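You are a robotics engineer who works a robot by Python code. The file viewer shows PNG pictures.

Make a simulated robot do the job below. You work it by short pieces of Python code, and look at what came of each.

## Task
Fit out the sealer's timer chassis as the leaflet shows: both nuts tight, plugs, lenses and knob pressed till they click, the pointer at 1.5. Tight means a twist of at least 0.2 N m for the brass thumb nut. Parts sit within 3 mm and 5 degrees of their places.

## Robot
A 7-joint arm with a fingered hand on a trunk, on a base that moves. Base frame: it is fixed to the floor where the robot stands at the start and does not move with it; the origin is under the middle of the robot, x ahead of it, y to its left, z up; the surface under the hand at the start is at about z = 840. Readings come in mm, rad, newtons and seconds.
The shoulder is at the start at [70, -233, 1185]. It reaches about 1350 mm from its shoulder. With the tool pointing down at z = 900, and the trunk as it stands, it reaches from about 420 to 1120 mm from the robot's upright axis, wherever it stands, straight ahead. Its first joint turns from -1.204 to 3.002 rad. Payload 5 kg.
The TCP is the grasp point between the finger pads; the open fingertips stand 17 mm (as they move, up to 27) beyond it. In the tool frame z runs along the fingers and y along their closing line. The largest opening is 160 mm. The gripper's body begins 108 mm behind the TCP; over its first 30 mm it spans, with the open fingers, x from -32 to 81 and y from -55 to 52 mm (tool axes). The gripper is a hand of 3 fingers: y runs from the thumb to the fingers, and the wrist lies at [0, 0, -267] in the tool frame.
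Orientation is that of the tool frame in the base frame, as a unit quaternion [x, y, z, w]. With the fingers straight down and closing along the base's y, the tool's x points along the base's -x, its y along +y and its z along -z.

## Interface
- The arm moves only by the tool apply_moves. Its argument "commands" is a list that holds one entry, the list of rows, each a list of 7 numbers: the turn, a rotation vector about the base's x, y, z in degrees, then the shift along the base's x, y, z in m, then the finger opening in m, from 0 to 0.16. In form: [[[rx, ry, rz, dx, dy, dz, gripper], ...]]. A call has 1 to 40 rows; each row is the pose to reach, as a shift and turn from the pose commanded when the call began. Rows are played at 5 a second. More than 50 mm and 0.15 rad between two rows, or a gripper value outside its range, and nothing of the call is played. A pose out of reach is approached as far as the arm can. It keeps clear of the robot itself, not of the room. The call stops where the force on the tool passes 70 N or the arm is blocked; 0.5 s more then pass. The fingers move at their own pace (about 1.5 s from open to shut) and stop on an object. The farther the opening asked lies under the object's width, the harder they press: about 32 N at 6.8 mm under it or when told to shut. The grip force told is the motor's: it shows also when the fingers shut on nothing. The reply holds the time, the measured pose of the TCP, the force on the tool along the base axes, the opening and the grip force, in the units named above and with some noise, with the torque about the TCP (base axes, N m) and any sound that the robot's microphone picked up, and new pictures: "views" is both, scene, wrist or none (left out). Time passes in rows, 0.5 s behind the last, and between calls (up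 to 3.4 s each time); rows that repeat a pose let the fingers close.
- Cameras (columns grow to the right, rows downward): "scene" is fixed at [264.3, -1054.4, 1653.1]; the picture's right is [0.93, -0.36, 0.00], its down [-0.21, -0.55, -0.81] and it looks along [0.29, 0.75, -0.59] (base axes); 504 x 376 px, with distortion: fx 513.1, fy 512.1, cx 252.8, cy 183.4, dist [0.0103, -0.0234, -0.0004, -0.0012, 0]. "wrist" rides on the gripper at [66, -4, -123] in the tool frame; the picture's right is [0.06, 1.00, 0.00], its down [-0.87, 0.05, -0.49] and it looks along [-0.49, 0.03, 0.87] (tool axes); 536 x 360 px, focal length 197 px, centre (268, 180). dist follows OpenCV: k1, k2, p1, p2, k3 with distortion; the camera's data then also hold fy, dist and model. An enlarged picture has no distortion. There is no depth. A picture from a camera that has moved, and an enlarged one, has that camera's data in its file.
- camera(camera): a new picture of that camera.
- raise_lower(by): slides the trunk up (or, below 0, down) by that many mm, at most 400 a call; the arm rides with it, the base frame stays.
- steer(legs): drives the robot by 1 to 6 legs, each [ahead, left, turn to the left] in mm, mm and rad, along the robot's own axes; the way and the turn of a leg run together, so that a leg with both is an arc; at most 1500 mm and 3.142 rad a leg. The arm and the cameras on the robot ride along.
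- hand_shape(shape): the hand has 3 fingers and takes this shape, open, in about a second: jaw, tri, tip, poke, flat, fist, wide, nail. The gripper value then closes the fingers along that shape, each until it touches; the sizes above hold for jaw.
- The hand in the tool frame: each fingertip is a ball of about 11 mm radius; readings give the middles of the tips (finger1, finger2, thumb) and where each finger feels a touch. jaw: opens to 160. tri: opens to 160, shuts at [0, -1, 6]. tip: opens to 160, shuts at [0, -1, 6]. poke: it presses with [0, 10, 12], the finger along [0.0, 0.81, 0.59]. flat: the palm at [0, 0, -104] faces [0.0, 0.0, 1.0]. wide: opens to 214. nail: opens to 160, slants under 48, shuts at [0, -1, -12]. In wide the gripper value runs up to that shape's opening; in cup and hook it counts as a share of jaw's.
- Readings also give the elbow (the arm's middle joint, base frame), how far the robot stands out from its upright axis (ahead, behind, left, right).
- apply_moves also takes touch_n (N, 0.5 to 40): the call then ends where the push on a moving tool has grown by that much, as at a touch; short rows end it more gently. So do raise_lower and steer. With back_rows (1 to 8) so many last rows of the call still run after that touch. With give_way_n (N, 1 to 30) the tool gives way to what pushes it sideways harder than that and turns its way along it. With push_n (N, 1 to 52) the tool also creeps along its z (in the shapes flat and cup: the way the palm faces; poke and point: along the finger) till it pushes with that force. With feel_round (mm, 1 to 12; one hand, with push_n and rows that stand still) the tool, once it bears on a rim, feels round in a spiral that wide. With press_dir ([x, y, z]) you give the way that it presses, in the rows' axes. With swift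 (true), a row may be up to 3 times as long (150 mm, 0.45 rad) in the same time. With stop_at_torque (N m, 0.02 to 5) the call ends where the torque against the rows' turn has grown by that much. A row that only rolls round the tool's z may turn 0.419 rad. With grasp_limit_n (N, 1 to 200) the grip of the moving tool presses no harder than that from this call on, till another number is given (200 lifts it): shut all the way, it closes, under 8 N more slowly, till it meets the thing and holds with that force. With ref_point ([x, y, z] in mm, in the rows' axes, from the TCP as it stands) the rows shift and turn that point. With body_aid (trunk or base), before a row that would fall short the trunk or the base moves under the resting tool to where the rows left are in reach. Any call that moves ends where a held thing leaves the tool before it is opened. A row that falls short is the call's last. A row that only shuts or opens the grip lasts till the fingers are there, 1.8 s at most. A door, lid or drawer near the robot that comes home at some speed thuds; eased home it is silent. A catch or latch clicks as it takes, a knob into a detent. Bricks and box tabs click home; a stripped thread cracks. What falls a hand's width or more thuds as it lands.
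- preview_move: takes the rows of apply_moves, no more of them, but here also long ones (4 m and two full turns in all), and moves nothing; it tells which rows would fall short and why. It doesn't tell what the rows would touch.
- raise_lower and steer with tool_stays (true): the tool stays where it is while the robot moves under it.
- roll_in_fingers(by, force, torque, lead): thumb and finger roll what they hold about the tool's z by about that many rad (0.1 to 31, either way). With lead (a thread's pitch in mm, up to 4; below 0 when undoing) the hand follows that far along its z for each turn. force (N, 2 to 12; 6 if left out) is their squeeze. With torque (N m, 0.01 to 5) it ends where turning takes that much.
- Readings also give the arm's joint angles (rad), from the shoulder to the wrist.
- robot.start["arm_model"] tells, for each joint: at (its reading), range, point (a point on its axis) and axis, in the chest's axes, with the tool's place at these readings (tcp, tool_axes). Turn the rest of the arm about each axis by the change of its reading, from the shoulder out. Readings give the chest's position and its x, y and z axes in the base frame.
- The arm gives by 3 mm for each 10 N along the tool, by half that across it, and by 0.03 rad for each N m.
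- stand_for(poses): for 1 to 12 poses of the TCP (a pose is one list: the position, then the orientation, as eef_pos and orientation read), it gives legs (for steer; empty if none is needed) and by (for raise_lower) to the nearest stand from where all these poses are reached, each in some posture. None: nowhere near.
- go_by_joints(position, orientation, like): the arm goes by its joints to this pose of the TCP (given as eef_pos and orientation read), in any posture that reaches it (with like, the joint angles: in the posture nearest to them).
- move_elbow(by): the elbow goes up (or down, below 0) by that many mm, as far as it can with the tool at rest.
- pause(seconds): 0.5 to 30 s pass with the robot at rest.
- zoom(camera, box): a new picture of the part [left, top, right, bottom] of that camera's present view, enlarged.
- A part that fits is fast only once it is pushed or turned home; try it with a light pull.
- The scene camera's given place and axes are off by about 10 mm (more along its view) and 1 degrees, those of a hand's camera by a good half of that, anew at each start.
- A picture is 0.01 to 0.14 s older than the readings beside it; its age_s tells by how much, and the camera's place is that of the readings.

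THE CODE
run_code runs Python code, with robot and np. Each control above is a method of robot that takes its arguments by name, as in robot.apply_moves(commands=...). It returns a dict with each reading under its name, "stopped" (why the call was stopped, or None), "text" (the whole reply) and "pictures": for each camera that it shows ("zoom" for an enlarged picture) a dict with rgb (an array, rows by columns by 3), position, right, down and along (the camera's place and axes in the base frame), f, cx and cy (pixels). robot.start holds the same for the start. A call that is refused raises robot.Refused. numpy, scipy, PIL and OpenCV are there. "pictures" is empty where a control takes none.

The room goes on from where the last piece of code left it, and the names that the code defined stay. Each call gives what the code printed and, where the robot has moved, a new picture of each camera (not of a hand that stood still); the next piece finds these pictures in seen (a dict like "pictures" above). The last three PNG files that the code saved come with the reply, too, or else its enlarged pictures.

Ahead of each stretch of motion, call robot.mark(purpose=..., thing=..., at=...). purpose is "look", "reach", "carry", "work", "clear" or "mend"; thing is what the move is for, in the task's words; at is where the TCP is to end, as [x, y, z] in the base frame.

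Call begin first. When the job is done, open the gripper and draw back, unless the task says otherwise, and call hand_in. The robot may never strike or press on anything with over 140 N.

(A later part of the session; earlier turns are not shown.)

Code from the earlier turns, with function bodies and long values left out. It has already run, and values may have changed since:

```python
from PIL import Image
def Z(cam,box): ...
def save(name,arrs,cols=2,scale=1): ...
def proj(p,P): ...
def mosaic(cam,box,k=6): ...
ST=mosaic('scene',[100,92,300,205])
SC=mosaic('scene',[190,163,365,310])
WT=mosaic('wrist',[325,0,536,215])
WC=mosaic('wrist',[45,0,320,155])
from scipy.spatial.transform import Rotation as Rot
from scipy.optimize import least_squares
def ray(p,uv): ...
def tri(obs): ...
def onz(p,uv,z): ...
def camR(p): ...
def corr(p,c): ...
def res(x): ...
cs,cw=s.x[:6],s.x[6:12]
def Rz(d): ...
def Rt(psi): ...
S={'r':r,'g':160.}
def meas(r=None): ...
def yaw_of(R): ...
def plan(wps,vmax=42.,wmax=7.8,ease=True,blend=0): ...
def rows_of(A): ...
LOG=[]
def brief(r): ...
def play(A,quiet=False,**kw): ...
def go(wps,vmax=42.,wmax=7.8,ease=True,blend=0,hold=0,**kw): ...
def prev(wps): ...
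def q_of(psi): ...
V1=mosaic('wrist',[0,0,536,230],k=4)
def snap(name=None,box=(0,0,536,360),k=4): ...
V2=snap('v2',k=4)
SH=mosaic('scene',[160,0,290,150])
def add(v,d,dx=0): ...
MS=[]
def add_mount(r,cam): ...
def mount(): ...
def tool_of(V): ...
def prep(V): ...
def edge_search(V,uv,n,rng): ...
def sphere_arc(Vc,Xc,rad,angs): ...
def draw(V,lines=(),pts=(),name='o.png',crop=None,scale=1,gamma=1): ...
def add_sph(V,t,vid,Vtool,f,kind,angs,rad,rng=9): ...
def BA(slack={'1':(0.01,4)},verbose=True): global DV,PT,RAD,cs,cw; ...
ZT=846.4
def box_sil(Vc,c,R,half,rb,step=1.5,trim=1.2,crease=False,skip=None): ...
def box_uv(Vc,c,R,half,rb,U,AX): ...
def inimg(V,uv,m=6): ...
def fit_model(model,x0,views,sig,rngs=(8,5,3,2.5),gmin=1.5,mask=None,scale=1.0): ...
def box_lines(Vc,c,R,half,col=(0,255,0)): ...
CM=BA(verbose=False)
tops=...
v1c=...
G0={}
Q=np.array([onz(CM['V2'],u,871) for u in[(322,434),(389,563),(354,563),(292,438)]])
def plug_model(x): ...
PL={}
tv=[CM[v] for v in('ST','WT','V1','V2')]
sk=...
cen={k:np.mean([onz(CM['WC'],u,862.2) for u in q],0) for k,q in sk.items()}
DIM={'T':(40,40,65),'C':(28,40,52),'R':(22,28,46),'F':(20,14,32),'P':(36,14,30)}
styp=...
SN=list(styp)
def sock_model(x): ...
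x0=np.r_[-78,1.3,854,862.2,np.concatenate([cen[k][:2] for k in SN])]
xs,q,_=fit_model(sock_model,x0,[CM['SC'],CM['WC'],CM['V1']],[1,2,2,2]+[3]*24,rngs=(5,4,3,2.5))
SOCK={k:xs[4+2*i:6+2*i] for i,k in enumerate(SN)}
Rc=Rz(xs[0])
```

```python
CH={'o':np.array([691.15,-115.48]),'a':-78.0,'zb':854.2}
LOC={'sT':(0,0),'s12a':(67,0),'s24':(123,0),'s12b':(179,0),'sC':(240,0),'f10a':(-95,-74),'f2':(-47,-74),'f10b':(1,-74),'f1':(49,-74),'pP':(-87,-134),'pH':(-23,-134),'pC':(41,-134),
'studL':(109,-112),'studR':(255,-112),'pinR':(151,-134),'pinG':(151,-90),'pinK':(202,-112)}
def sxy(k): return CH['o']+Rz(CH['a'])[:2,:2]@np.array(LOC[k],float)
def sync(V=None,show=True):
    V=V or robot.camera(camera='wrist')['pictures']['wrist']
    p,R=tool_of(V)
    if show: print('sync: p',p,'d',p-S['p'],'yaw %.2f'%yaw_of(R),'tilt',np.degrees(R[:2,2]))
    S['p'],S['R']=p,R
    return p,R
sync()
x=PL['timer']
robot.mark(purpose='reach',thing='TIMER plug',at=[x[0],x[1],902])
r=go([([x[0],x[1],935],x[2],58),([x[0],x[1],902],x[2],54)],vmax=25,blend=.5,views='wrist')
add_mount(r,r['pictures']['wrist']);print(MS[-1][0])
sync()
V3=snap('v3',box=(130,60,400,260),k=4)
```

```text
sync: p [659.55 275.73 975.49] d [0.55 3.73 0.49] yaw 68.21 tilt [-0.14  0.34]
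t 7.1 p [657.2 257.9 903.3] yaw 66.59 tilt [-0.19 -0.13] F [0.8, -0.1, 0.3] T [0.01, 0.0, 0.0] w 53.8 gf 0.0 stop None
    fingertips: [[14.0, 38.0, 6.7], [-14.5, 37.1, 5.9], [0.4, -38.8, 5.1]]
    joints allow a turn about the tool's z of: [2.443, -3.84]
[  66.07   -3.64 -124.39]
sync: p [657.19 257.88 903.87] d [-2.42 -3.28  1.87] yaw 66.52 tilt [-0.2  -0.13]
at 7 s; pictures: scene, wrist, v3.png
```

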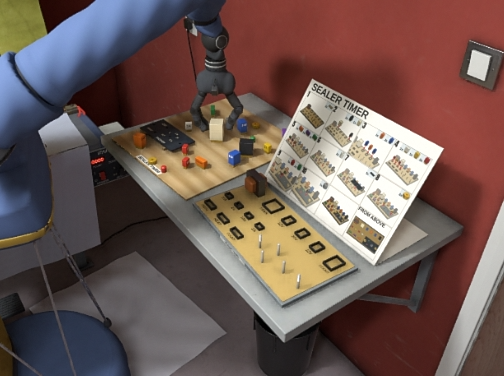

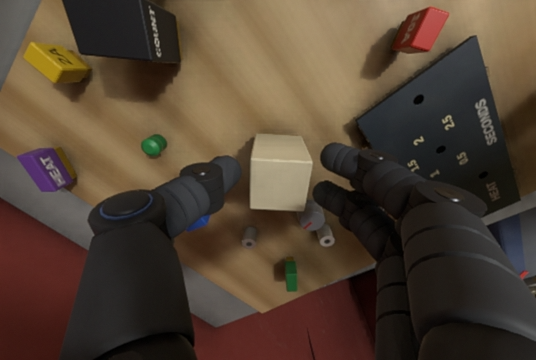

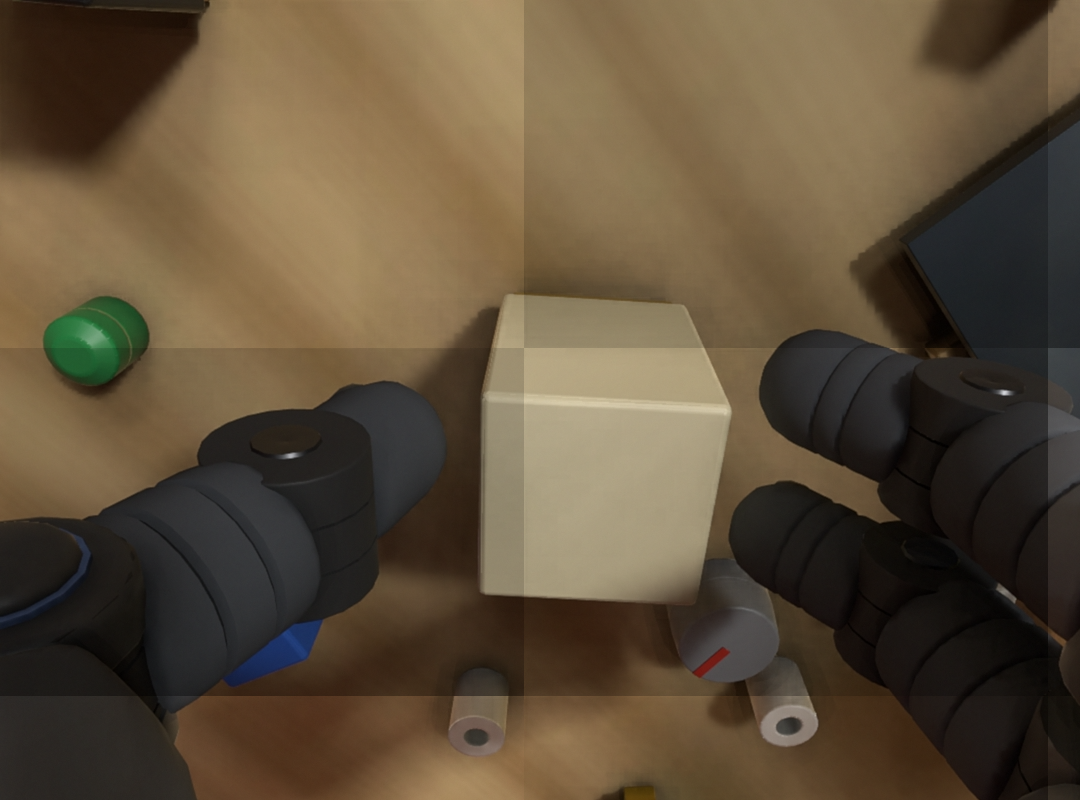

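```python
sync()
V3=snap(None,box=(130,60,400,260),k=4)
def WV(V): 
    prep(V); return corr(V,cw)
x,q,_=fit_model(plug_model,[*PL['timer'][:3],39.7,39.7,64.6,10],[WV(V3)],[3,3,3,.05,.05,.05,.05],rngs=(10,6,4,3));print(x,q,PL['timer'])
for r_ in LOG: print(r_['eef_pos'],r_['chest position'],r_['robot x, y, heading'],r_['trunk travel left (down, up)'],r_['chest axes'])
```

```text
sync: p [657.19 257.88 903.87] d [0. 0. 0.] yaw 66.52 tilt [-0.2  -0.13]
[658.66 261.11  66.82  39.94  39.71  64.61  10.  ] (158, 0.271463938438369, 0.9810126582278481) [659.61 261.16  66.37  39.36  39.73  64.62  10.16]
[658.8, 275.5, 975.6] [5.7, 108.5, 1183.2] [0.6, 106.1, -0.002] [-575.0, 365.0] [[1.0, -0.0001, -0.0044], [0.0001, 1.0, 0.0012], [0.0044, -0.0012, 1.0]]
[657.2, 257.9, 903.3] [5.7, 108.3, 1183.7] [0.6, 106.1, -0.002] [-575.0, 365.0] [[1.0, -0.0001, -0.0045], [0.0001, 1.0, 0.0014], [0.0045, -0.0014, 1.0]]
at 7 s; pictures: 205_zoom.png, 206_zoom.png, 207_zoom.png
```

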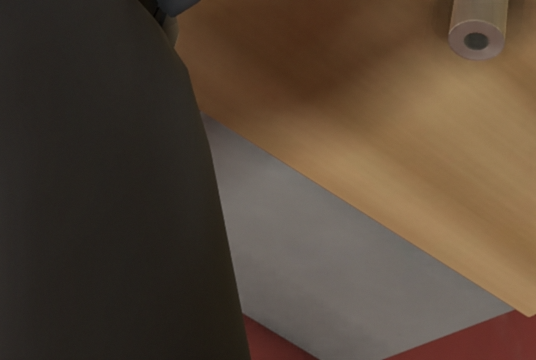

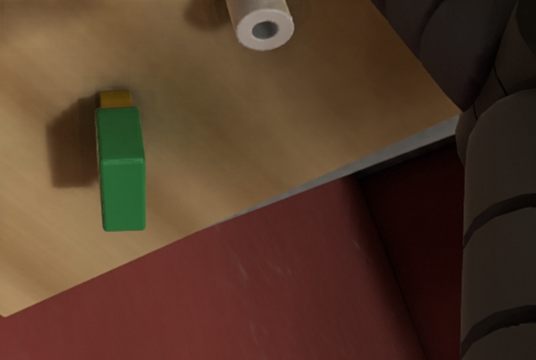

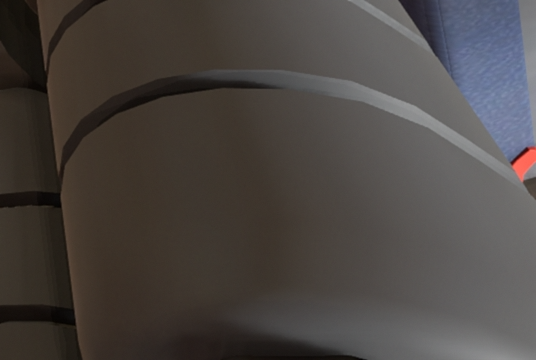

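```python
t=[659.0,261.1,902.5]
A=plan([(t,66.6,48)]);A=np.r_[A,A,A];A[-1,6]=0
r=play(A,grasp_limit_n=25,views='wrist');add_mount(r,r['pictures']['wrist']);print(MS[-1][0])
pc=S['p'].copy()
print(tool_of(r['pictures']['wrist'])[0])
V4=snap('v4',box=(200,90,334,180),k=4)
print(tool_of(V4)[0])
```

```text
t 8.4 p [660.7 262.8 901.5] yaw 66.49 tilt [-0.19 -0.13] F [-0.5, 0.0, 0.5] T [0.05, 0.02, 0.01] w 38.0 gf 25.2 stop None
    mean force: [0.52, 0.19, 0.26]
    fingertips: [[15.9, 29.6, 6.4], [-14.5, 29.8, 6.5], [0.4, -29.0, 3.0]]
    touch: [[14.9, 21.0, 6.2], [-14.8, 21.9, 6.0], [-0.6, -19.4, 3.8]]
    joints allow a turn about the tool's z of: [2.443, -3.491]
[  66.45   -2.61 -123.68]
[659.89 262.91 901.44]
[659.89 262.91 901.44]
at 8 s; pictures: scene, wrist, v4.png
```

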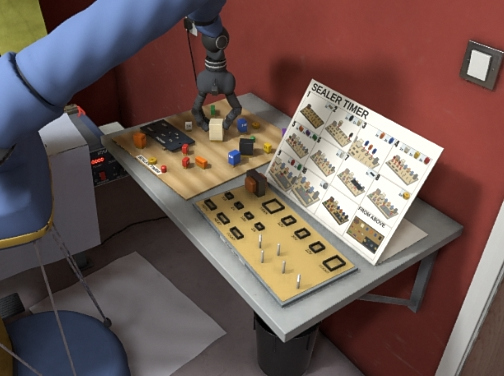

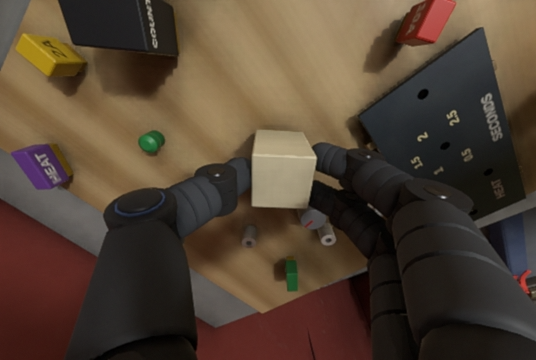

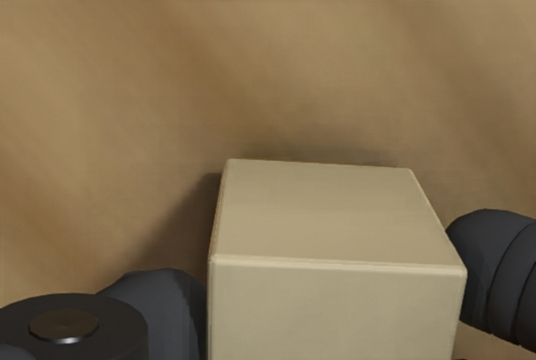

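```python
s=sxy('sT')
S['p']=np.array([660.1,262.8,901.5])
robot.mark(purpose='carry',thing='TIMER plug',at=[s[0],s[1],910])
r=go([([660,258,982],68,0),([s[0],s[1]+8,985],102,0),([s[0],s[1],945],102,0),([s[0],s[1],924],102,0)],blend=.7,views='wrist')
pc=S['p'].copy();print(pc)
print(tool_of(r['pictures']['wrist'])[0]-pc)
add_mount(r,r['pictures']['wrist']);print(MS[-1][0])
def szoom(X,k=6):
    u=proj(robot.start['pictures']['scene'] | {'position':CM['SC']['position'],'right':CM['SC']['right'],'down':CM['SC']['down'],'along':CM['SC']['along']},X)
    w,h=int(504/k),int(376/k);l=int(np.clip(u[0]-w/2,0,504-w));t=int(np.clip(u[1]-h/2,0,376-h))
    V=Z('scene',[l,t,l+w,t+h]);prep(V);return corr(V,cs)
Vs=szoom([s[0],s[1],895])
V5=snap('v5',box=(100,0,480,260),k=4);print(tool_of(V5)[0]-pc)
Image.fromarray(Vs['rgb']).resize((1008,752),3).save('vs.png')
```

```text
t 12.0 p [ 691.8 -114.8  920.9] yaw 102.18 tilt [0.14 0.18] F [0.3, 0.2, -1.4] T [0.02, 0.0, -0.02] w 36.8 gf 24.6 stop None
    fingertips: [[14.2, 28.2, 5.5], [-15.0, 28.8, 5.9], [0.2, -28.4, 3.9]]
    touch: [[15.2, 21.6, 5.8], [-15.6, 20.7, 6.0], [0.0, -19.6, 3.6]]
    joints allow a turn about the tool's z of: [3.491, -2.443]
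[ 691.15 -115.48  924.  ]
[ 3.    1.99 -3.55]
[  65.52   -5.82 -123.25]
[ 2.53  1.73 -3.46]
at 12 s; pictures: scene, wrist, v5.png, vs.png
```

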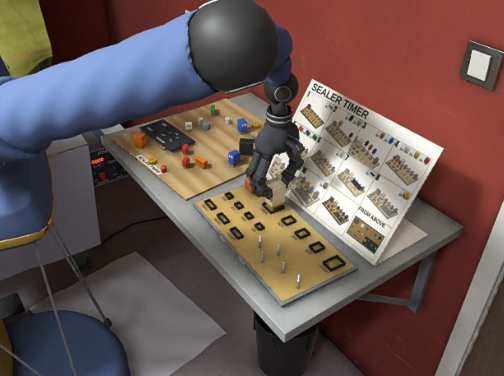

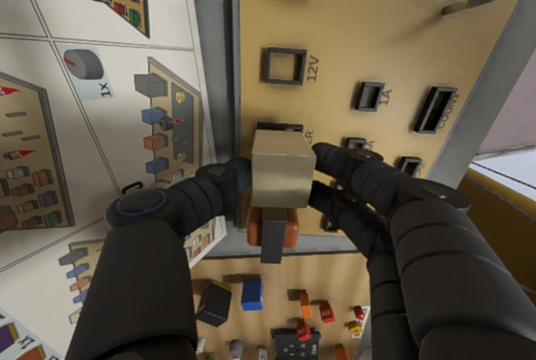

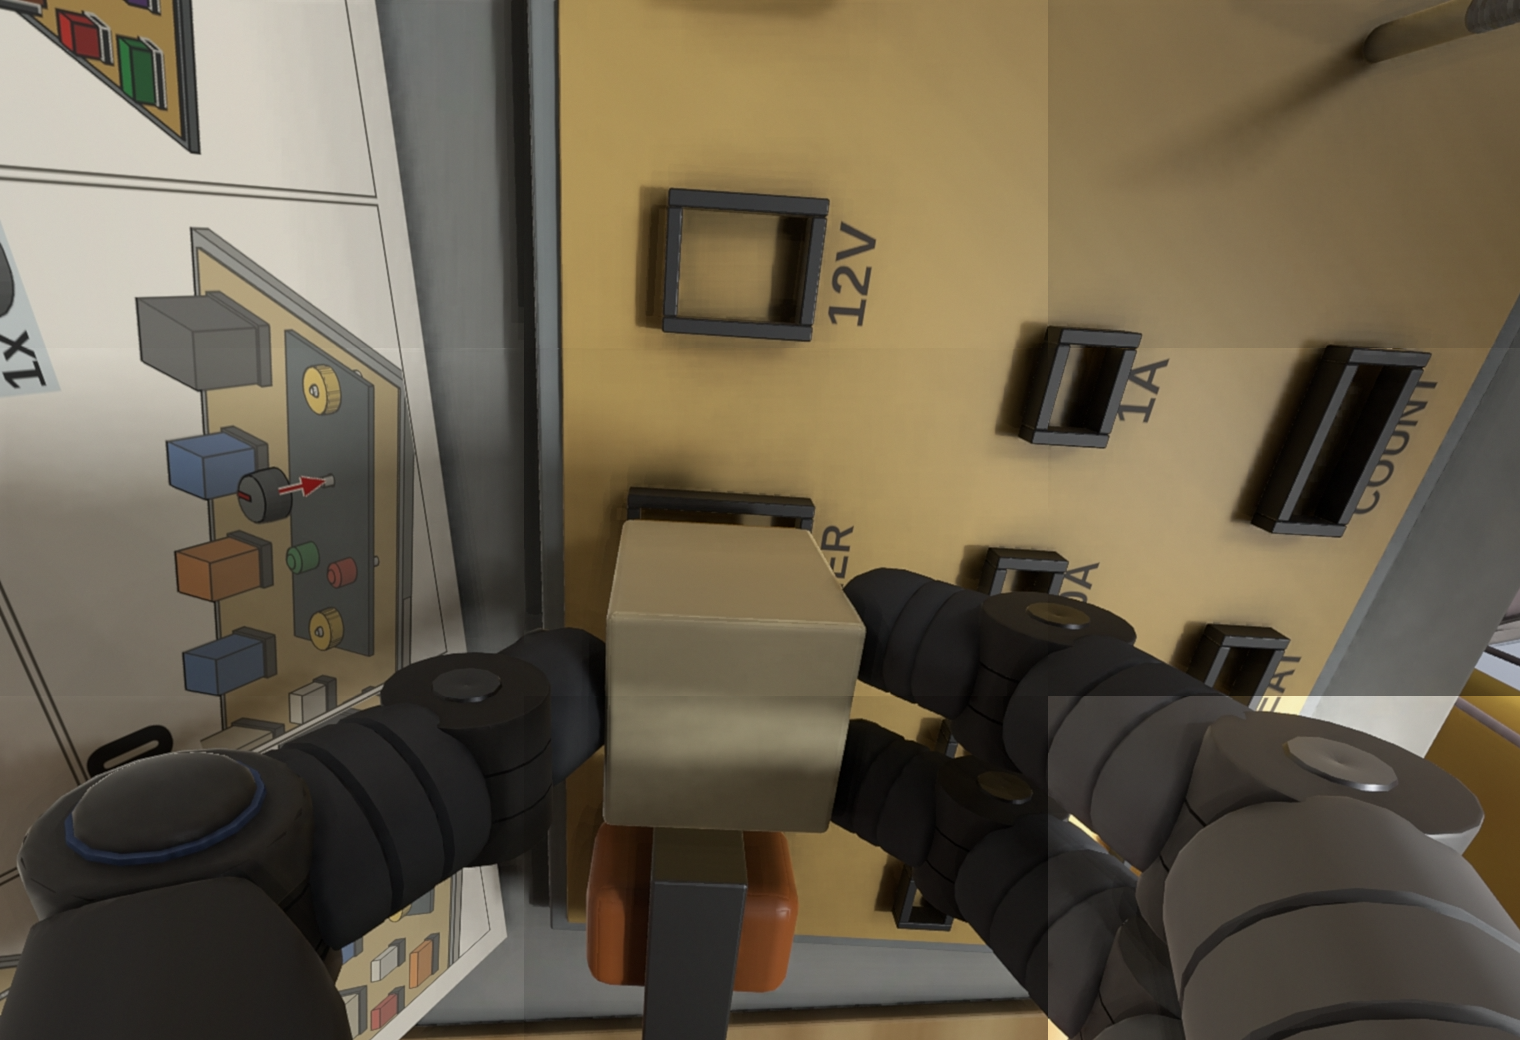

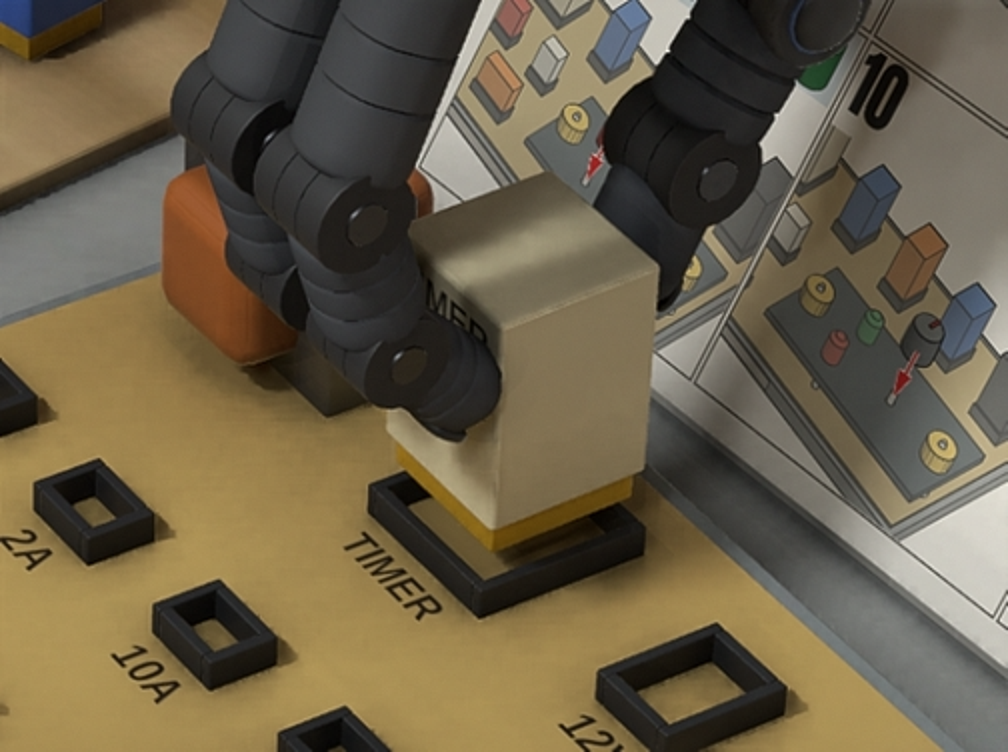

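```python
FILLED={}
def chassis_boxes(keys=None):
    R=Rz(CH['a']);out=[]
    for k in keys or SN:
        w,d,_=DIM[styp[k]]
        out.append((np.r_[sxy(k),CH['zb']+4],R,np.array([w/2+1.27,d/2+1.27,4]),0.3,None))
    return out
def fit_cam(Vc,boxes,sr=0.004,st=2.0,rngs=(12,8,5,3,2.5),mask=None):
    x=np.zeros(6);sig=np.array([sr]*3+[st]*3)
    for rng in rngs:
        c=corr(Vc,x);data=[]
        for j,b in enumerate(boxes):
            if (b[0]-c['position'])@c['along']<30: continue
            U,AX=box_sil(c,*b[:4],skip=b[4]);uv,n=box_uv(c,*b[:4],U,AX);ok=inimg(c,uv)
            if mask: ok&=mask(c,uv,b[0])
            if ok.sum()<3: continue
            e,g=edge_search(c,uv[ok],n[ok],rng);k=g>2.5
            if k.sum(): data.append((b,U[ok][k],AX[ok][k],e[k]))
        def res(x):
            c=corr(Vc,x);r=[x/sig*2]
            for b,U,AX,e in data:
                uv,n=box_uv(c,*b[:4],U,AX);r.append(((uv-e)*n).sum(1))
            return np.concatenate(r)
        def loss(z):
            rho=np.array([np.log1p(z),1/(1+z),-1/(1+z)**2]);rho[:,:6]=[z[:6],np.ones(6),np.zeros(6)];return rho
        s=least_squares(res,x,loss=loss,f_scale=max(.7,rng/4),x_scale=sig);x=s.x
    rr=np.abs(s.fun[6:])
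    return corr(Vc,x),x,(len(rr),round(float(np.median(rr)),2),round(float((rr<1.2).mean()),2))
def held_model(typ):
    w,d,H=DIM[typ]
    def m(x):  # x: foot-bottom centre, yaw, tilt about base x,y (deg)
        R=Rot.from_rotvec(np.radians([x[4],x[5],0])).as_matrix()@Rz(x[3]);c=np.array(x[:3])
        return [(c+R[:,2]*(10+H)/2,R,np.array([w/2-.15,d/2-.15,(H-10)/2-.1]),0.8,None),
                (c+R[:,2]*5,R,np.array([w/2-2.1,d/2-2.1,5]),0.4,lambda ax,a,sa,b,sb: ax!=2 and sb==1)]
    return m
W5,dx,q=fit_cam(WV(V5),chassis_boxes());print('wrist',np.degrees(dx[:3]),dx[3:],q)
Vs2,dx,q=fit_cam(Vs,chassis_boxes(),sr=1e-5,rngs=(4,3,2.5));print('scene',dx[3:],q)
p,R=tool_of(V5)
hm=held_model('T')
msk=lambda Vc,uv,j: np.full(len(uv),not(j==1 and Vc['f']<2000))
x,q,_=fit_model(hm,[p[0],p[1],p[2]-55.3,102,0,0],[W5,Vs2],[3,3,3,3,3,3],rngs=(12,8,5,3,2.5),mask=msk);print(x,q,'off',x[:2]-sxy('sT'))
def overlay(views,boxes,name='o1.png',crops=None,scale=2):
    ims=[]
    for i,Vc in enumerate(views):
        ln=[]
        for b,col in boxes:
            if (b[0]-Vc['position'])@Vc['along']>30: ln+=box_lines(Vc,*b[:3],col)
        u=proj(Vc,boxes[0][0][0]);c=(u[0]-190,u[1]-190,u[0]+190,u[1]+190) if crops is None else crops[i]
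        ims.append(draw(Vc,ln,name=None,crop=c,scale=scale,gamma=.75))
    save(name,ims,cols=len(ims))
overlay([W5,Vs2],[(b,(0,255,0)) for b in hm(x)]+[(b,(255,0,0)) for b in chassis_boxes()])
```

```text
wrist [-0.16  0.01 -0.02] [-1.28 -1.38 -0.9 ] (226, 0.39, 0.75)
scene [ 0.09 -0.04 -1.02] (268, 0.12, 0.96)
[ 695.99 -114.32  866.04  102.09    1.54   -1.03] (313, 0.5015395366555668, 0.6900958466453674) off [4.84 1.16]
at 12 s; pictures: o1.png
```

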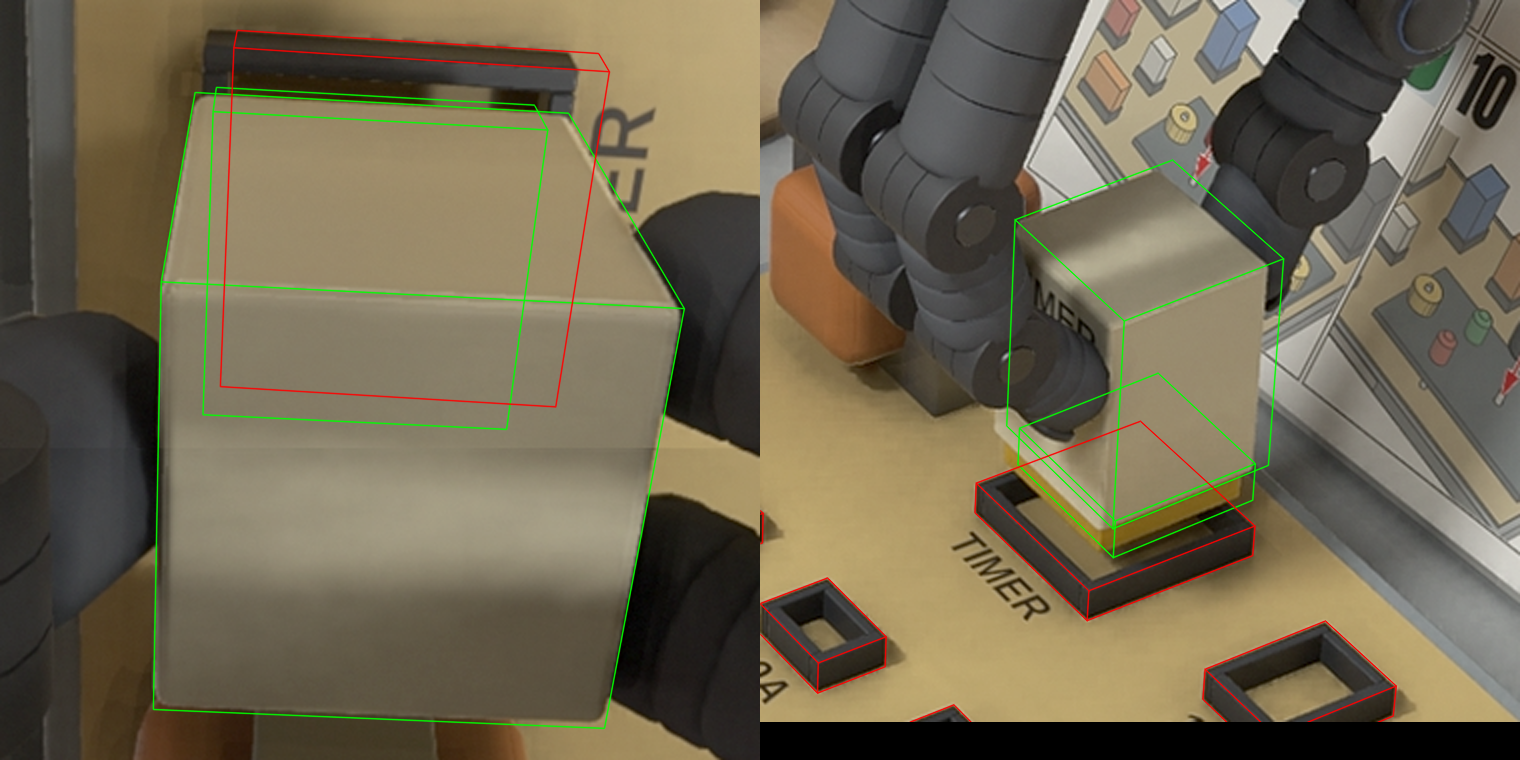

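```python
V5=snap(None,box=(150,0,480,240),k=4);print(tool_of(V5)[0]-pc)
Vs=szoom([s[0],s[1],895])
def best_cam(Vc,boxes,d=(-2.5,0,2.5),**kw):
    best=None
    for a in d:
        for b in d:
            c0=corr(Vc,np.array([0,0,0,a,b,0.]))
            W,dx,q=fit_cam(c0,boxes,rngs=(7,4,2.5),**kw)
            sc=q[0]*q[2]
            if best is None or sc>best[0]: best=(sc,W,q)
    W=best[1];R=camR(Vc)
    print(' cam fit: rot',np.degrees(Rot.from_matrix(R.T@camR(W)).as_rotvec()),'shift(base)',W['position']-Vc['position'],best[2])
    return W
W5=best_cam(WV(V5),chassis_boxes())
Vs2,dx,q=fit_cam(Vs,chassis_boxes(),sr=1e-5,rngs=(4,3,2.5));print('scene',dx[3:],q)
p,R=tool_of(V5);p=p+W5['position']-WV(V5)['position']
x,q,_=fit_model(hm,[p[0],p[1],p[2]-55.3,102,0,0],[W5,Vs2],[3,3,3,3,3,3],rngs=(12,8,5,3,2.5),mask=msk);print(x,q,'off',x[:2]-sxy('sT'))
overlay([W5,Vs2],[(b,(0,255,0)) for b in hm(x)]+[(b,(255,0,0)) for b in chassis_boxes()])
```

```text
[ 2.53  1.73 -3.46]
 cam fit: rot [-0.07  0.12  0.02] shift(base) [-1.3  -1.57  0.35] (283, 0.29, 0.9)
scene [ 0.09 -0.03 -1.02] (268, 0.11, 0.96)
[ 692.65 -114.99  865.91  102.34    1.27   -1.  ] (342, 0.42124840588268686, 0.7602339181286549) off [1.5  0.49]
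at 12 s; pictures: o1.png
```

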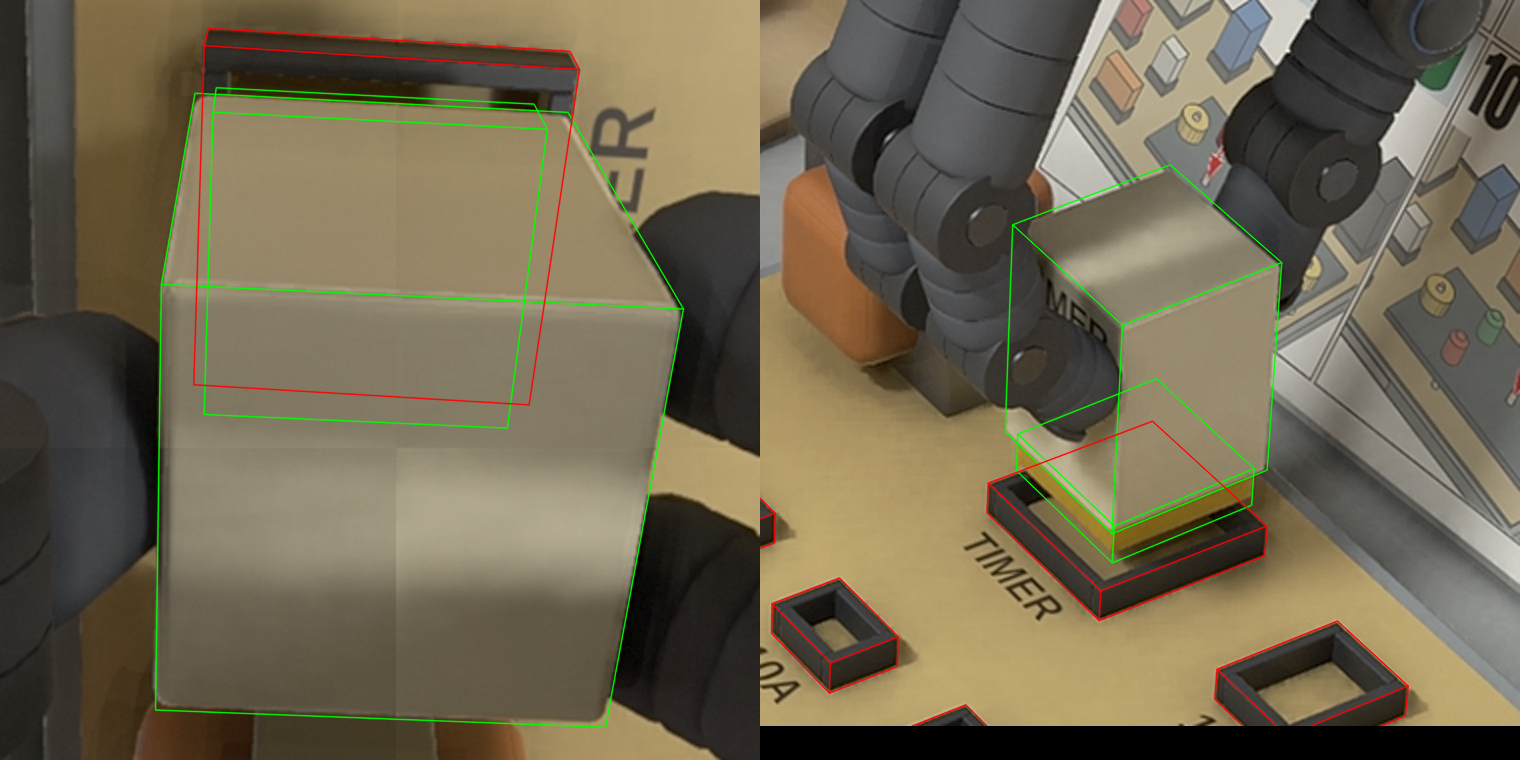

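```python
def foot_model_tray(k):
    P=PL[k]
    def m(x):
        return [(np.array([P[0],P[1],(x[2]+ZT+10)/2]),Rz(P[2]),np.array([P[3]/2-x[0],P[4]/2-x[1],(ZT+10-x[2])/2]),0.4,lambda ax,a,sa,b,sb: ax!=2 and sb==1)]
    return m
for k in('timer','24V','12Vb','count'):
    print(k,fit_model(foot_model_tray(k),[2,2,ZT],[CM['ST']],[1,1,2],rngs=(3,2.5,2))[:2])
x0=x.copy()
for vs in([W5],[Vs2]):
    for t in(0,1):
        xx=x0.copy()
        if t: xx[4:]=0;xx[2]+=1
        xa,q,_=fit_model(hm,xx,vs,[2,2,2,3,2,2],rngs=(6,4,3,2.5),mask=msk);print(xa,q)
xx=x0.copy();xx[4:]=0;xx[2]+=1
x,q,dat=fit_model(hm,xx,[W5,Vs2],[3,3,3,3,3,3],rngs=(6,4,3,2.5),mask=msk);print(x,q)
u=proj(Vs2,hm(x)[0][0])
draw(Vs2,sum([box_lines(Vs2,*b[:3]) for b in hm(x)],[]),pts=[(d[4],(255,0,0)) for d in dat if d[0] is Vs2],crop=(u[0]-110,u[1]-110,u[0]+110,u[1]+130),scale=5,name='o1.png');
```

```text
timer (array([  1.77,   1.72, 849.17]), (47, 0.28852369217044166, 0.7872340425531915))
24V (array([  4.19,  -0.51, 846.61]), (30, 0.23618052732589634, 0.7333333333333333))
12Vb (array([  1.73,   2.23, 845.64]), (33, 0.3293225356996261, 0.8484848484848485))
count (array([  0.74,   2.64, 847.87]), (29, 0.09990101163662132, 0.8620689655172413))
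[ 692.71 -115.06  866.09  102.16    1.3    -0.97] (158, 0.24345047321168886, 0.9240506329113924)
[ 692.71 -115.06  866.1   102.16    1.3    -0.97] (158, 0.24324713122314867, 0.9240506329113924)
[ 694.43 -110.65  864.37  102.65    4.84   -2.37] (184, 0.7913772764472184, 0.625)
[ 695.76 -107.82  860.22  102.38    2.03   -0.98] (185, 0.3048208995156299, 0.7189189189189189)
[ 692.65 -115.    865.91  102.34    1.27   -1.  ] (342, 0.4246047884970283, 0.7543859649122807)
at 12 s; pictures: o1.png
```

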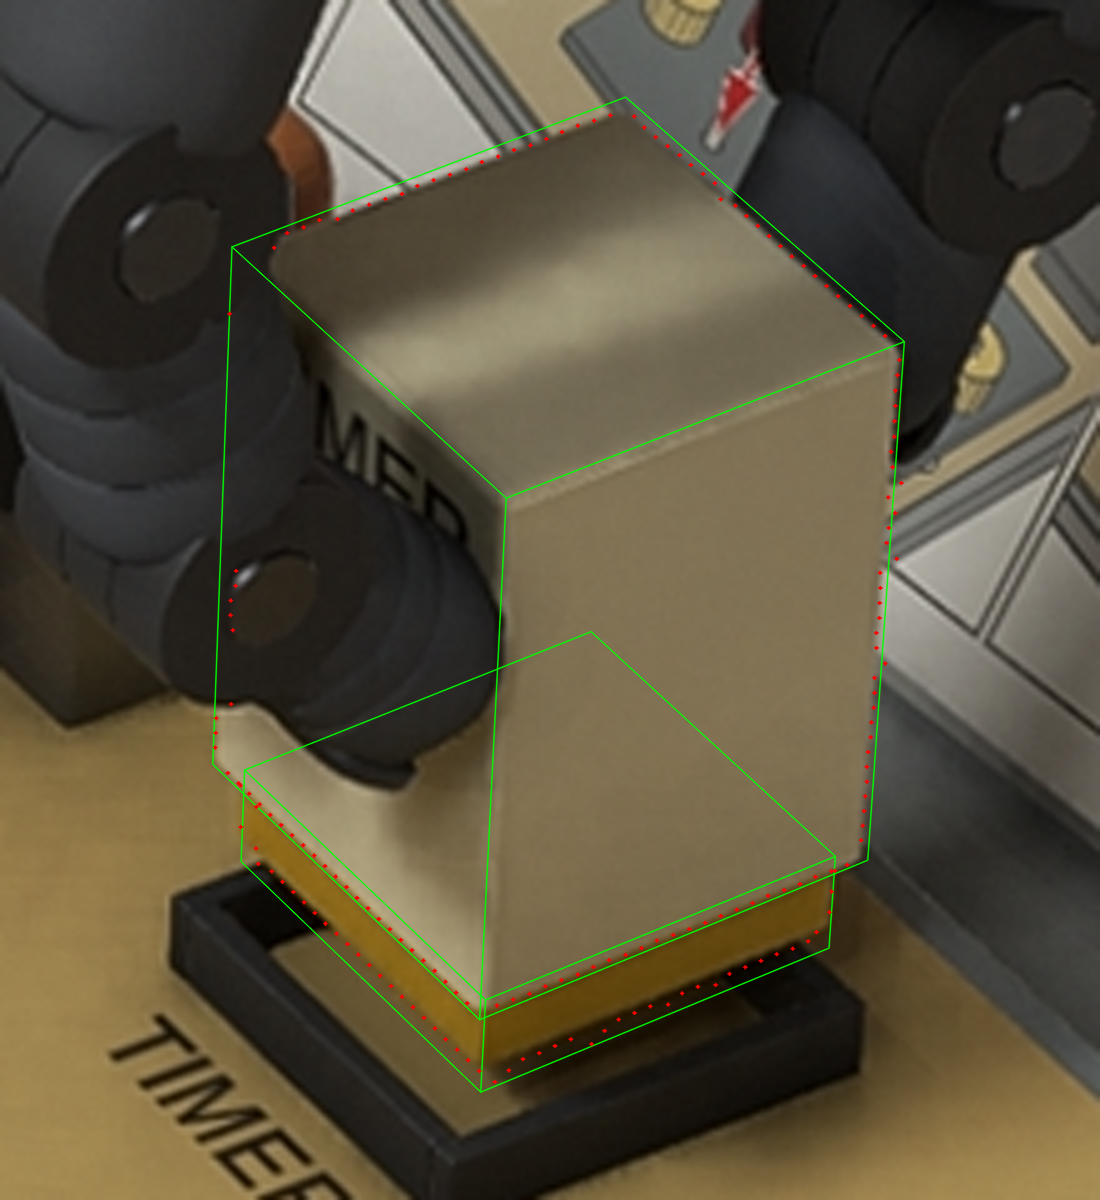

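```python
def held_model(typ):
    w,d,H=DIM[typ]
    def m(x):
        R=Rot.from_rotvec(np.radians([x[4],x[5],0])).as_matrix()@Rz(x[3]);c=np.array(x[:3])
        return [(c+R[:,2]*(10+H)/2,R,np.array([w/2-.15,d/2-.15,(H-10)/2-.1]),1.0,None),
                (c+R[:,2]*6.3,R,np.array([w/2-2.0,d/2-2.0,3.7]),0.4,lambda ax,a,sa,b,sb: ax!=2 and sb==1)]
    return m
hm=held_model('T')
x,q,dat=fit_model(hm,x,[W5,Vs2],[3,3,3,3,3,3],rngs=(4,3,2.5),mask=msk);print(x,q)
def corr_move(x,target_xy,dz,tcp,yaw=102,gain_tilt=1.0):
    """shift/turn of the TCP that puts the held part's foot upright over target_xy"""
    dyaw=(yaw-x[3]+90)%180-90
    dR=Rz(dyaw)@Rot.from_rotvec(-gain_tilt*np.radians([x[4],x[5],0])).as_matrix()
    foot=np.array(x[:3]); new=np.r_[target_xy,foot[2]+dz]+dR@(tcp-foot)
    return new-tcp,dR
d,dR=corr_move(x,sxy('sT'),-2,p,gain_tilt=.7);print(d,np.degrees(Rot.from_matrix(dR).as_rotvec()))
robot.mark(purpose='work',thing='TIMER plug',at=[s[0],s[1],908])
P1=S['p']+d;R1=dR@S['R']
r=go([(P1,R1,0),(P1-[0,0,13],R1,0)],vmax=2.5,ease=False,touch_n=8,views='wrist')
print(tool_of(r['pictures']['wrist'])[0])
Vs=szoom([s[0],s[1],885]);Image.fromarray(Vs['rgb']).resize((1008,752),3).save('vs.png')
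```

```text
[ 692.59 -115.15  865.89  102.54    1.09   -0.99] (339, 0.33901443322395997, 0.8938053097345132)
[-0.77  0.4  -2.  ] [-0.76  0.69 -0.54]
t 14.0 p [ 691.2 -112.8  912. ] yaw 101.13 tilt [-0.64 -0.96] F [-0.3, -2.3, -1.4] T [-0.06, 0.01, -0.02] w 36.7 gf 24.4 stop stopped in row 7: the force on the tool changed by as much as was asked; the commanded pose now lies on the row's line, as far along as the tool got
    fingertips: [[14.2, 28.2, 5.5], [-15.0, 28.8, 5.9], [0.2, -28.4, 3.9]]
    touch: [[15.3, 21.1, 5.5], [-14.5, 20.7, 6.3], [0.4, -19.2, 3.9]]
    joints allow a turn about the tool's z of: [3.491, -2.443]
    stopped in row 7: the force on the tool changed by as much as was asked; the commanded pose now lies on the row's line, as far along as the tool got
[ 692.31 -113.3   910.94]
at 14 s; pictures: scene, wrist, vs.png
```

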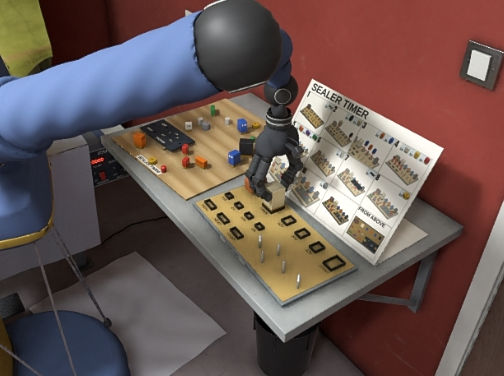

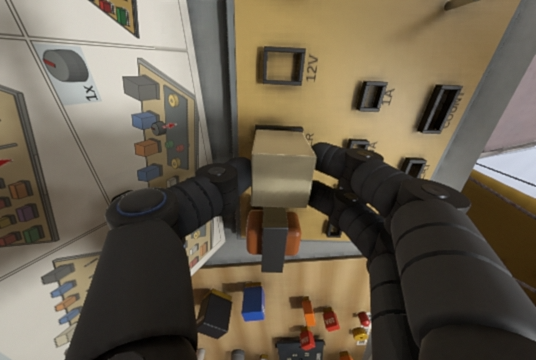

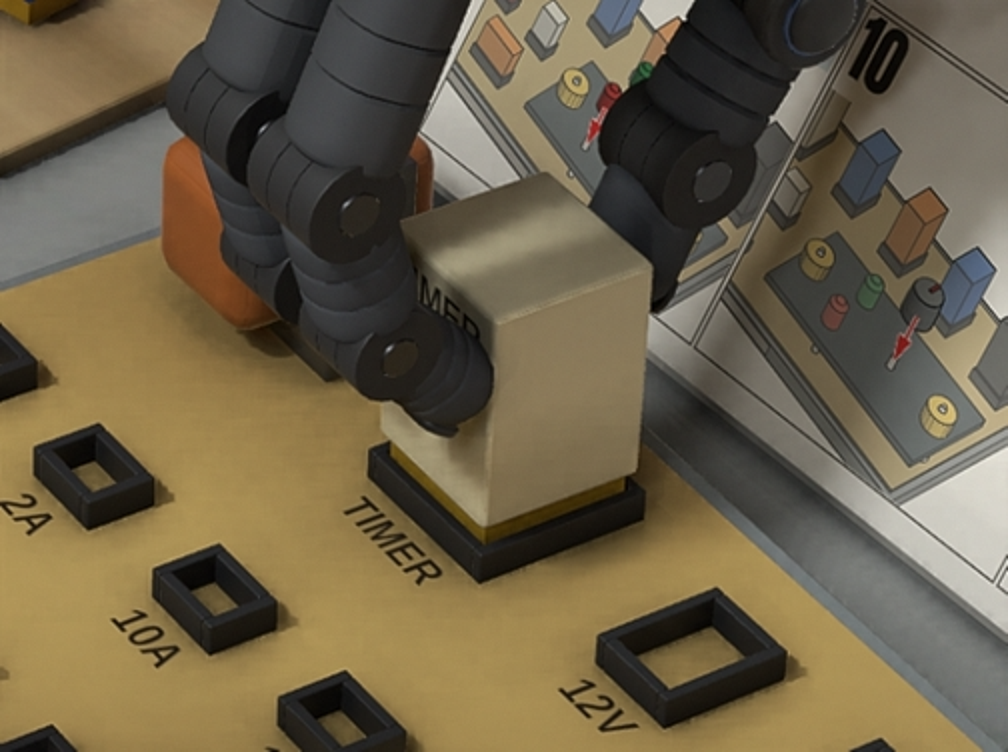

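```python
def still(n,g=None):
    return np.array([[*S['p'],0,0,0,S['g'] if g is None else g]]*n)
r=play(still(5),push_n=22,views='wrist')
print(tool_of(r['pictures']['wrist'])[0])
Vs=szoom([s[0],s[1],885]);Image.fromarray(Vs['rgb']).resize((1008,752),3).save('vs.png')
```

```text
t 15.3 p [ 692.7 -113.8  906.4] yaw 101.29 tilt [-0.32 -0.93] F [0.6, -3.0, 19.5] T [-0.02, 0.01, 0.01] w 37.5 gf 25.3 stop None
    mean force: [0.25, -2.71, 12.97]
    fingertips: [[14.2, 28.2, 5.5], [-15.3, 28.0, 5.3], [0.2, -28.4, 3.9]]
    touch: [[14.8, 21.0, 5.8], [-15.5, 20.8, 4.7], [-0.7, -19.2, 3.4]]
    joints allow a turn about the tool's z of: [3.491, -2.443]
    heard: snap
[ 692.1  -114.04  905.97]
at 15 s; pictures: scene, wrist, vs.png
```

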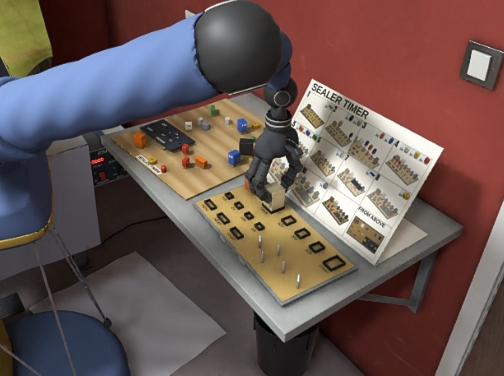

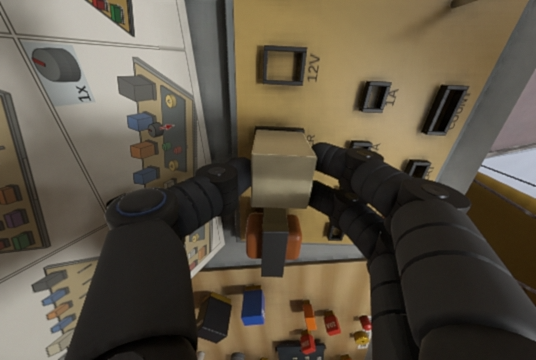

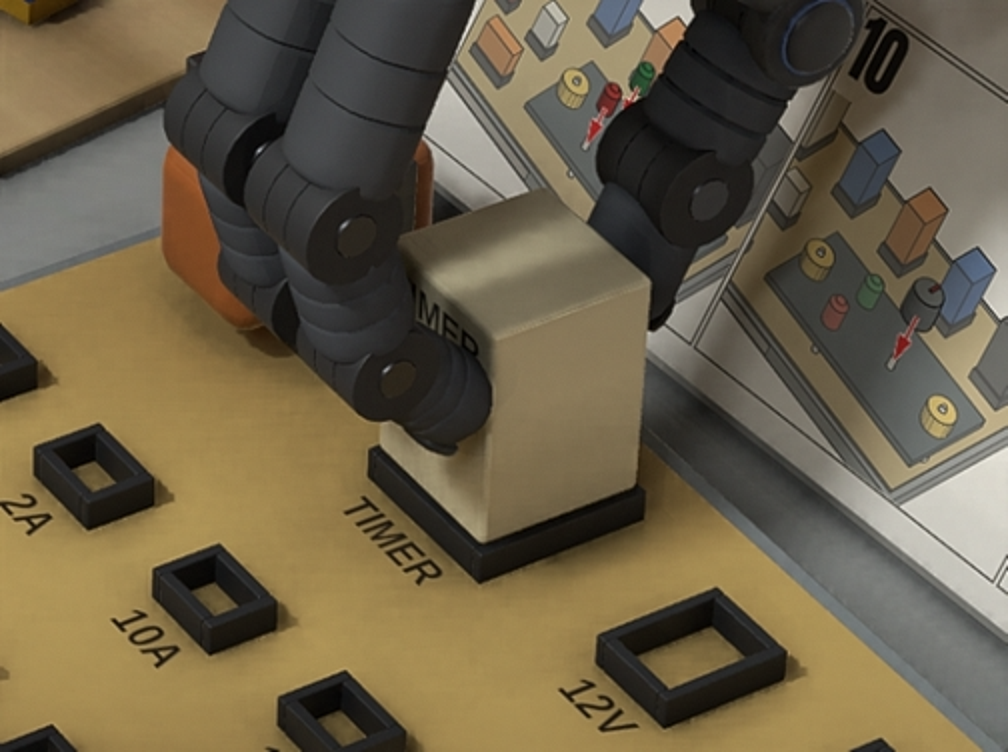

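```python
def rel(d,n=1,hold=0,g=None,**kw):
    g=S['g'] if g is None else g
    A=np.array([[*(S['p']+np.array(d,float)*(i+1)/n),0,0,0,g] for i in range(n)]+[[*(S['p']+np.array(d,float)),0,0,0,g]]*hold)
    return play(A,**kw)
r=rel([0,0,7],n=2,hold=2,views='wrist');print(tool_of(r['pictures']['wrist'])[0])
```

```text
t 16.2 p [ 692.9 -113.9  906.8] yaw 101.29 tilt [-0.48 -0.94] F [-1.0, 0.1, 4.2] T [0.04, -0.02, 0.0] w 37.5 gf 24.6 stop None
    mean force: [-1.79, -0.34, 4.7]
    fingertips: [[14.2, 28.2, 5.5], [-14.7, 28.7, 5.5], [0.2, -28.4, 3.9]]
    touch: [[15.2, 21.2, 4.7], [-15.0, 20.3, 5.0], [-0.5, -19.8, 3.9]]
    joints allow a turn about the tool's z of: [3.491, -2.443]
[ 691.19 -115.71  905.94]
at 16 s; pictures: scene, wrist
```

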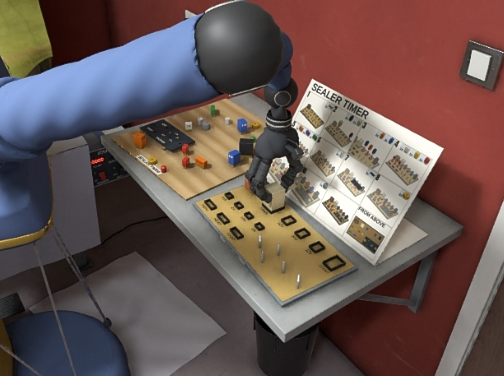

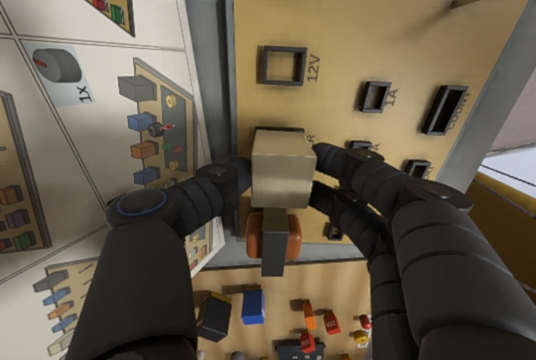

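```python
r=rel([0,0,3.5],n=1,hold=2,views='wrist');print(tool_of(r['pictures']['wrist'])[0])
Image.fromarray(np.zeros((2,2,3),np.uint8)).save('x.png')
```

```text
t 16.9 p [ 692.6 -114.8  907.2] yaw 101.13 tilt [-0.57 -0.87] F [-0.5, -0.3, -4.9] T [0.06, -0.02, -0.04] w 37.5 gf 25.2 stop None
    mean force: [0.09, 0.13, -3.53]
    fingertips: [[15.5, 28.7, 6.3], [-14.7, 28.7, 5.5], [0.2, -28.4, 3.9]]
    touch: [[14.4, 21.6, 6.7], [-15.2, 20.9, 6.2], [-0.7, -19.1, 3.7]]
    joints allow a turn about the tool's z of: [3.491, -2.443]
[ 691.92 -113.61  907.29]
at 17 s; pictures: scene, wrist
```

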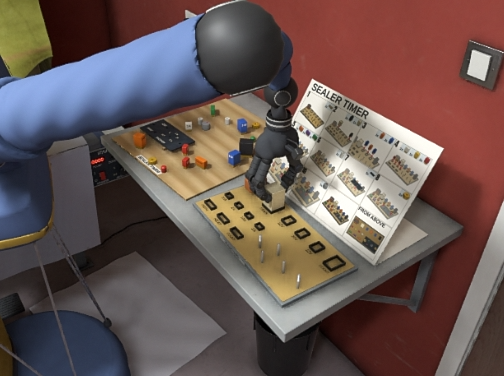

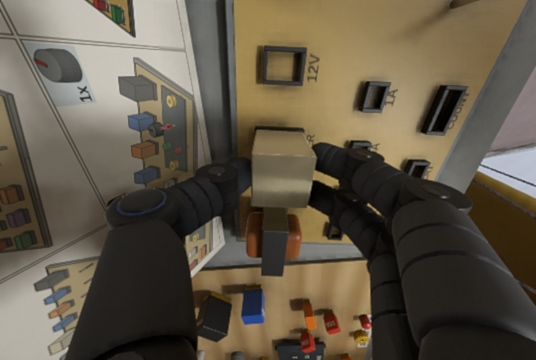

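```python
pT,RT=tool_of(V5);pT=pT+W5['position']-WV(V5)['position']
for n,a,b in(('thumb dist',(467,685),(717,178)),('f1 dist',(1058,616),(409,366)),('f1 mid',(1340,762),(367,227)),('thumb mid',(165,800),(820,8))):
    X,e=tri([(W5,(a[0]-200,a[1])),(Vs2,(b[0]/2,b[1]/2))]);print('w37',n,RT.T@(X-pT),np.array(e))
pT,RT=tool_of(V2)
for n,a,b in(('thumb dist',(783,682),(430,584)),('f1 dist',(1540,624),(205,596)),('f1 mid',(1825,780),(185,519)),('thumb mid',(480,820),(467,515))):
    X,e=tri([(CM['V2'],a),(corr(SH,cs),b)]);print('w62',n,RT.T@(X-pT),np.array(e))
# transformer in chassis coordinates
Rc=Rz(CH['a'])
def tolocal(X): return np.r_[(X[:2]-CH['o'])@Rc[:2,:2],X[2]-CH['zb']]
for a,b in(((413,112),(1342,590)),((452,98),(1353,668)),((339,47),(1562,553))): print(tolocal(tri([(CM['SC'],a),(CM['WC'],b)])[0]))
print([tolocal(onz(CM['WC'],u,897)) for u in((1440,495),(1380,540),(1508,530),(1460,707))])
```

```text
w37 thumb dist [ 12.01 -38.5  -18.73] [0.22 0.22]
w37 f1 dist [ 25.81  47.16 -12.45] [0.39 0.39]
w37 f1 mid [ 26.9   59.53 -51.93] [0.47 0.47]
w37 thumb mid [ 17.66 -58.01 -57.56] [0.57 0.57]
w62 thumb dist [ 11.21 -51.16 -18.19] [0.11 0.11]
w62 f1 dist [ 25.93  57.5  -14.88] [0.27 0.27]
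w62 f1 mid [ 26.87  65.28 -55.41] [0.07 0.07]
w62 thumb mid [ 14.1  -68.85 -56.86] [0.18 0.18]
[-53.87 -10.07  51.39]
[-53.95  10.25  51.4 ]
[-113.32  -10.07   50.07]
[array([-83.09, -28.42,  42.8 ]), array([-65.76, -19.95,  42.8 ]), array([-100.33,  -17.16,   42.8 ]), array([-82.73,  27.47,  42.8 ])]
at 17 s; pictures: none, as the robot has not moved
```

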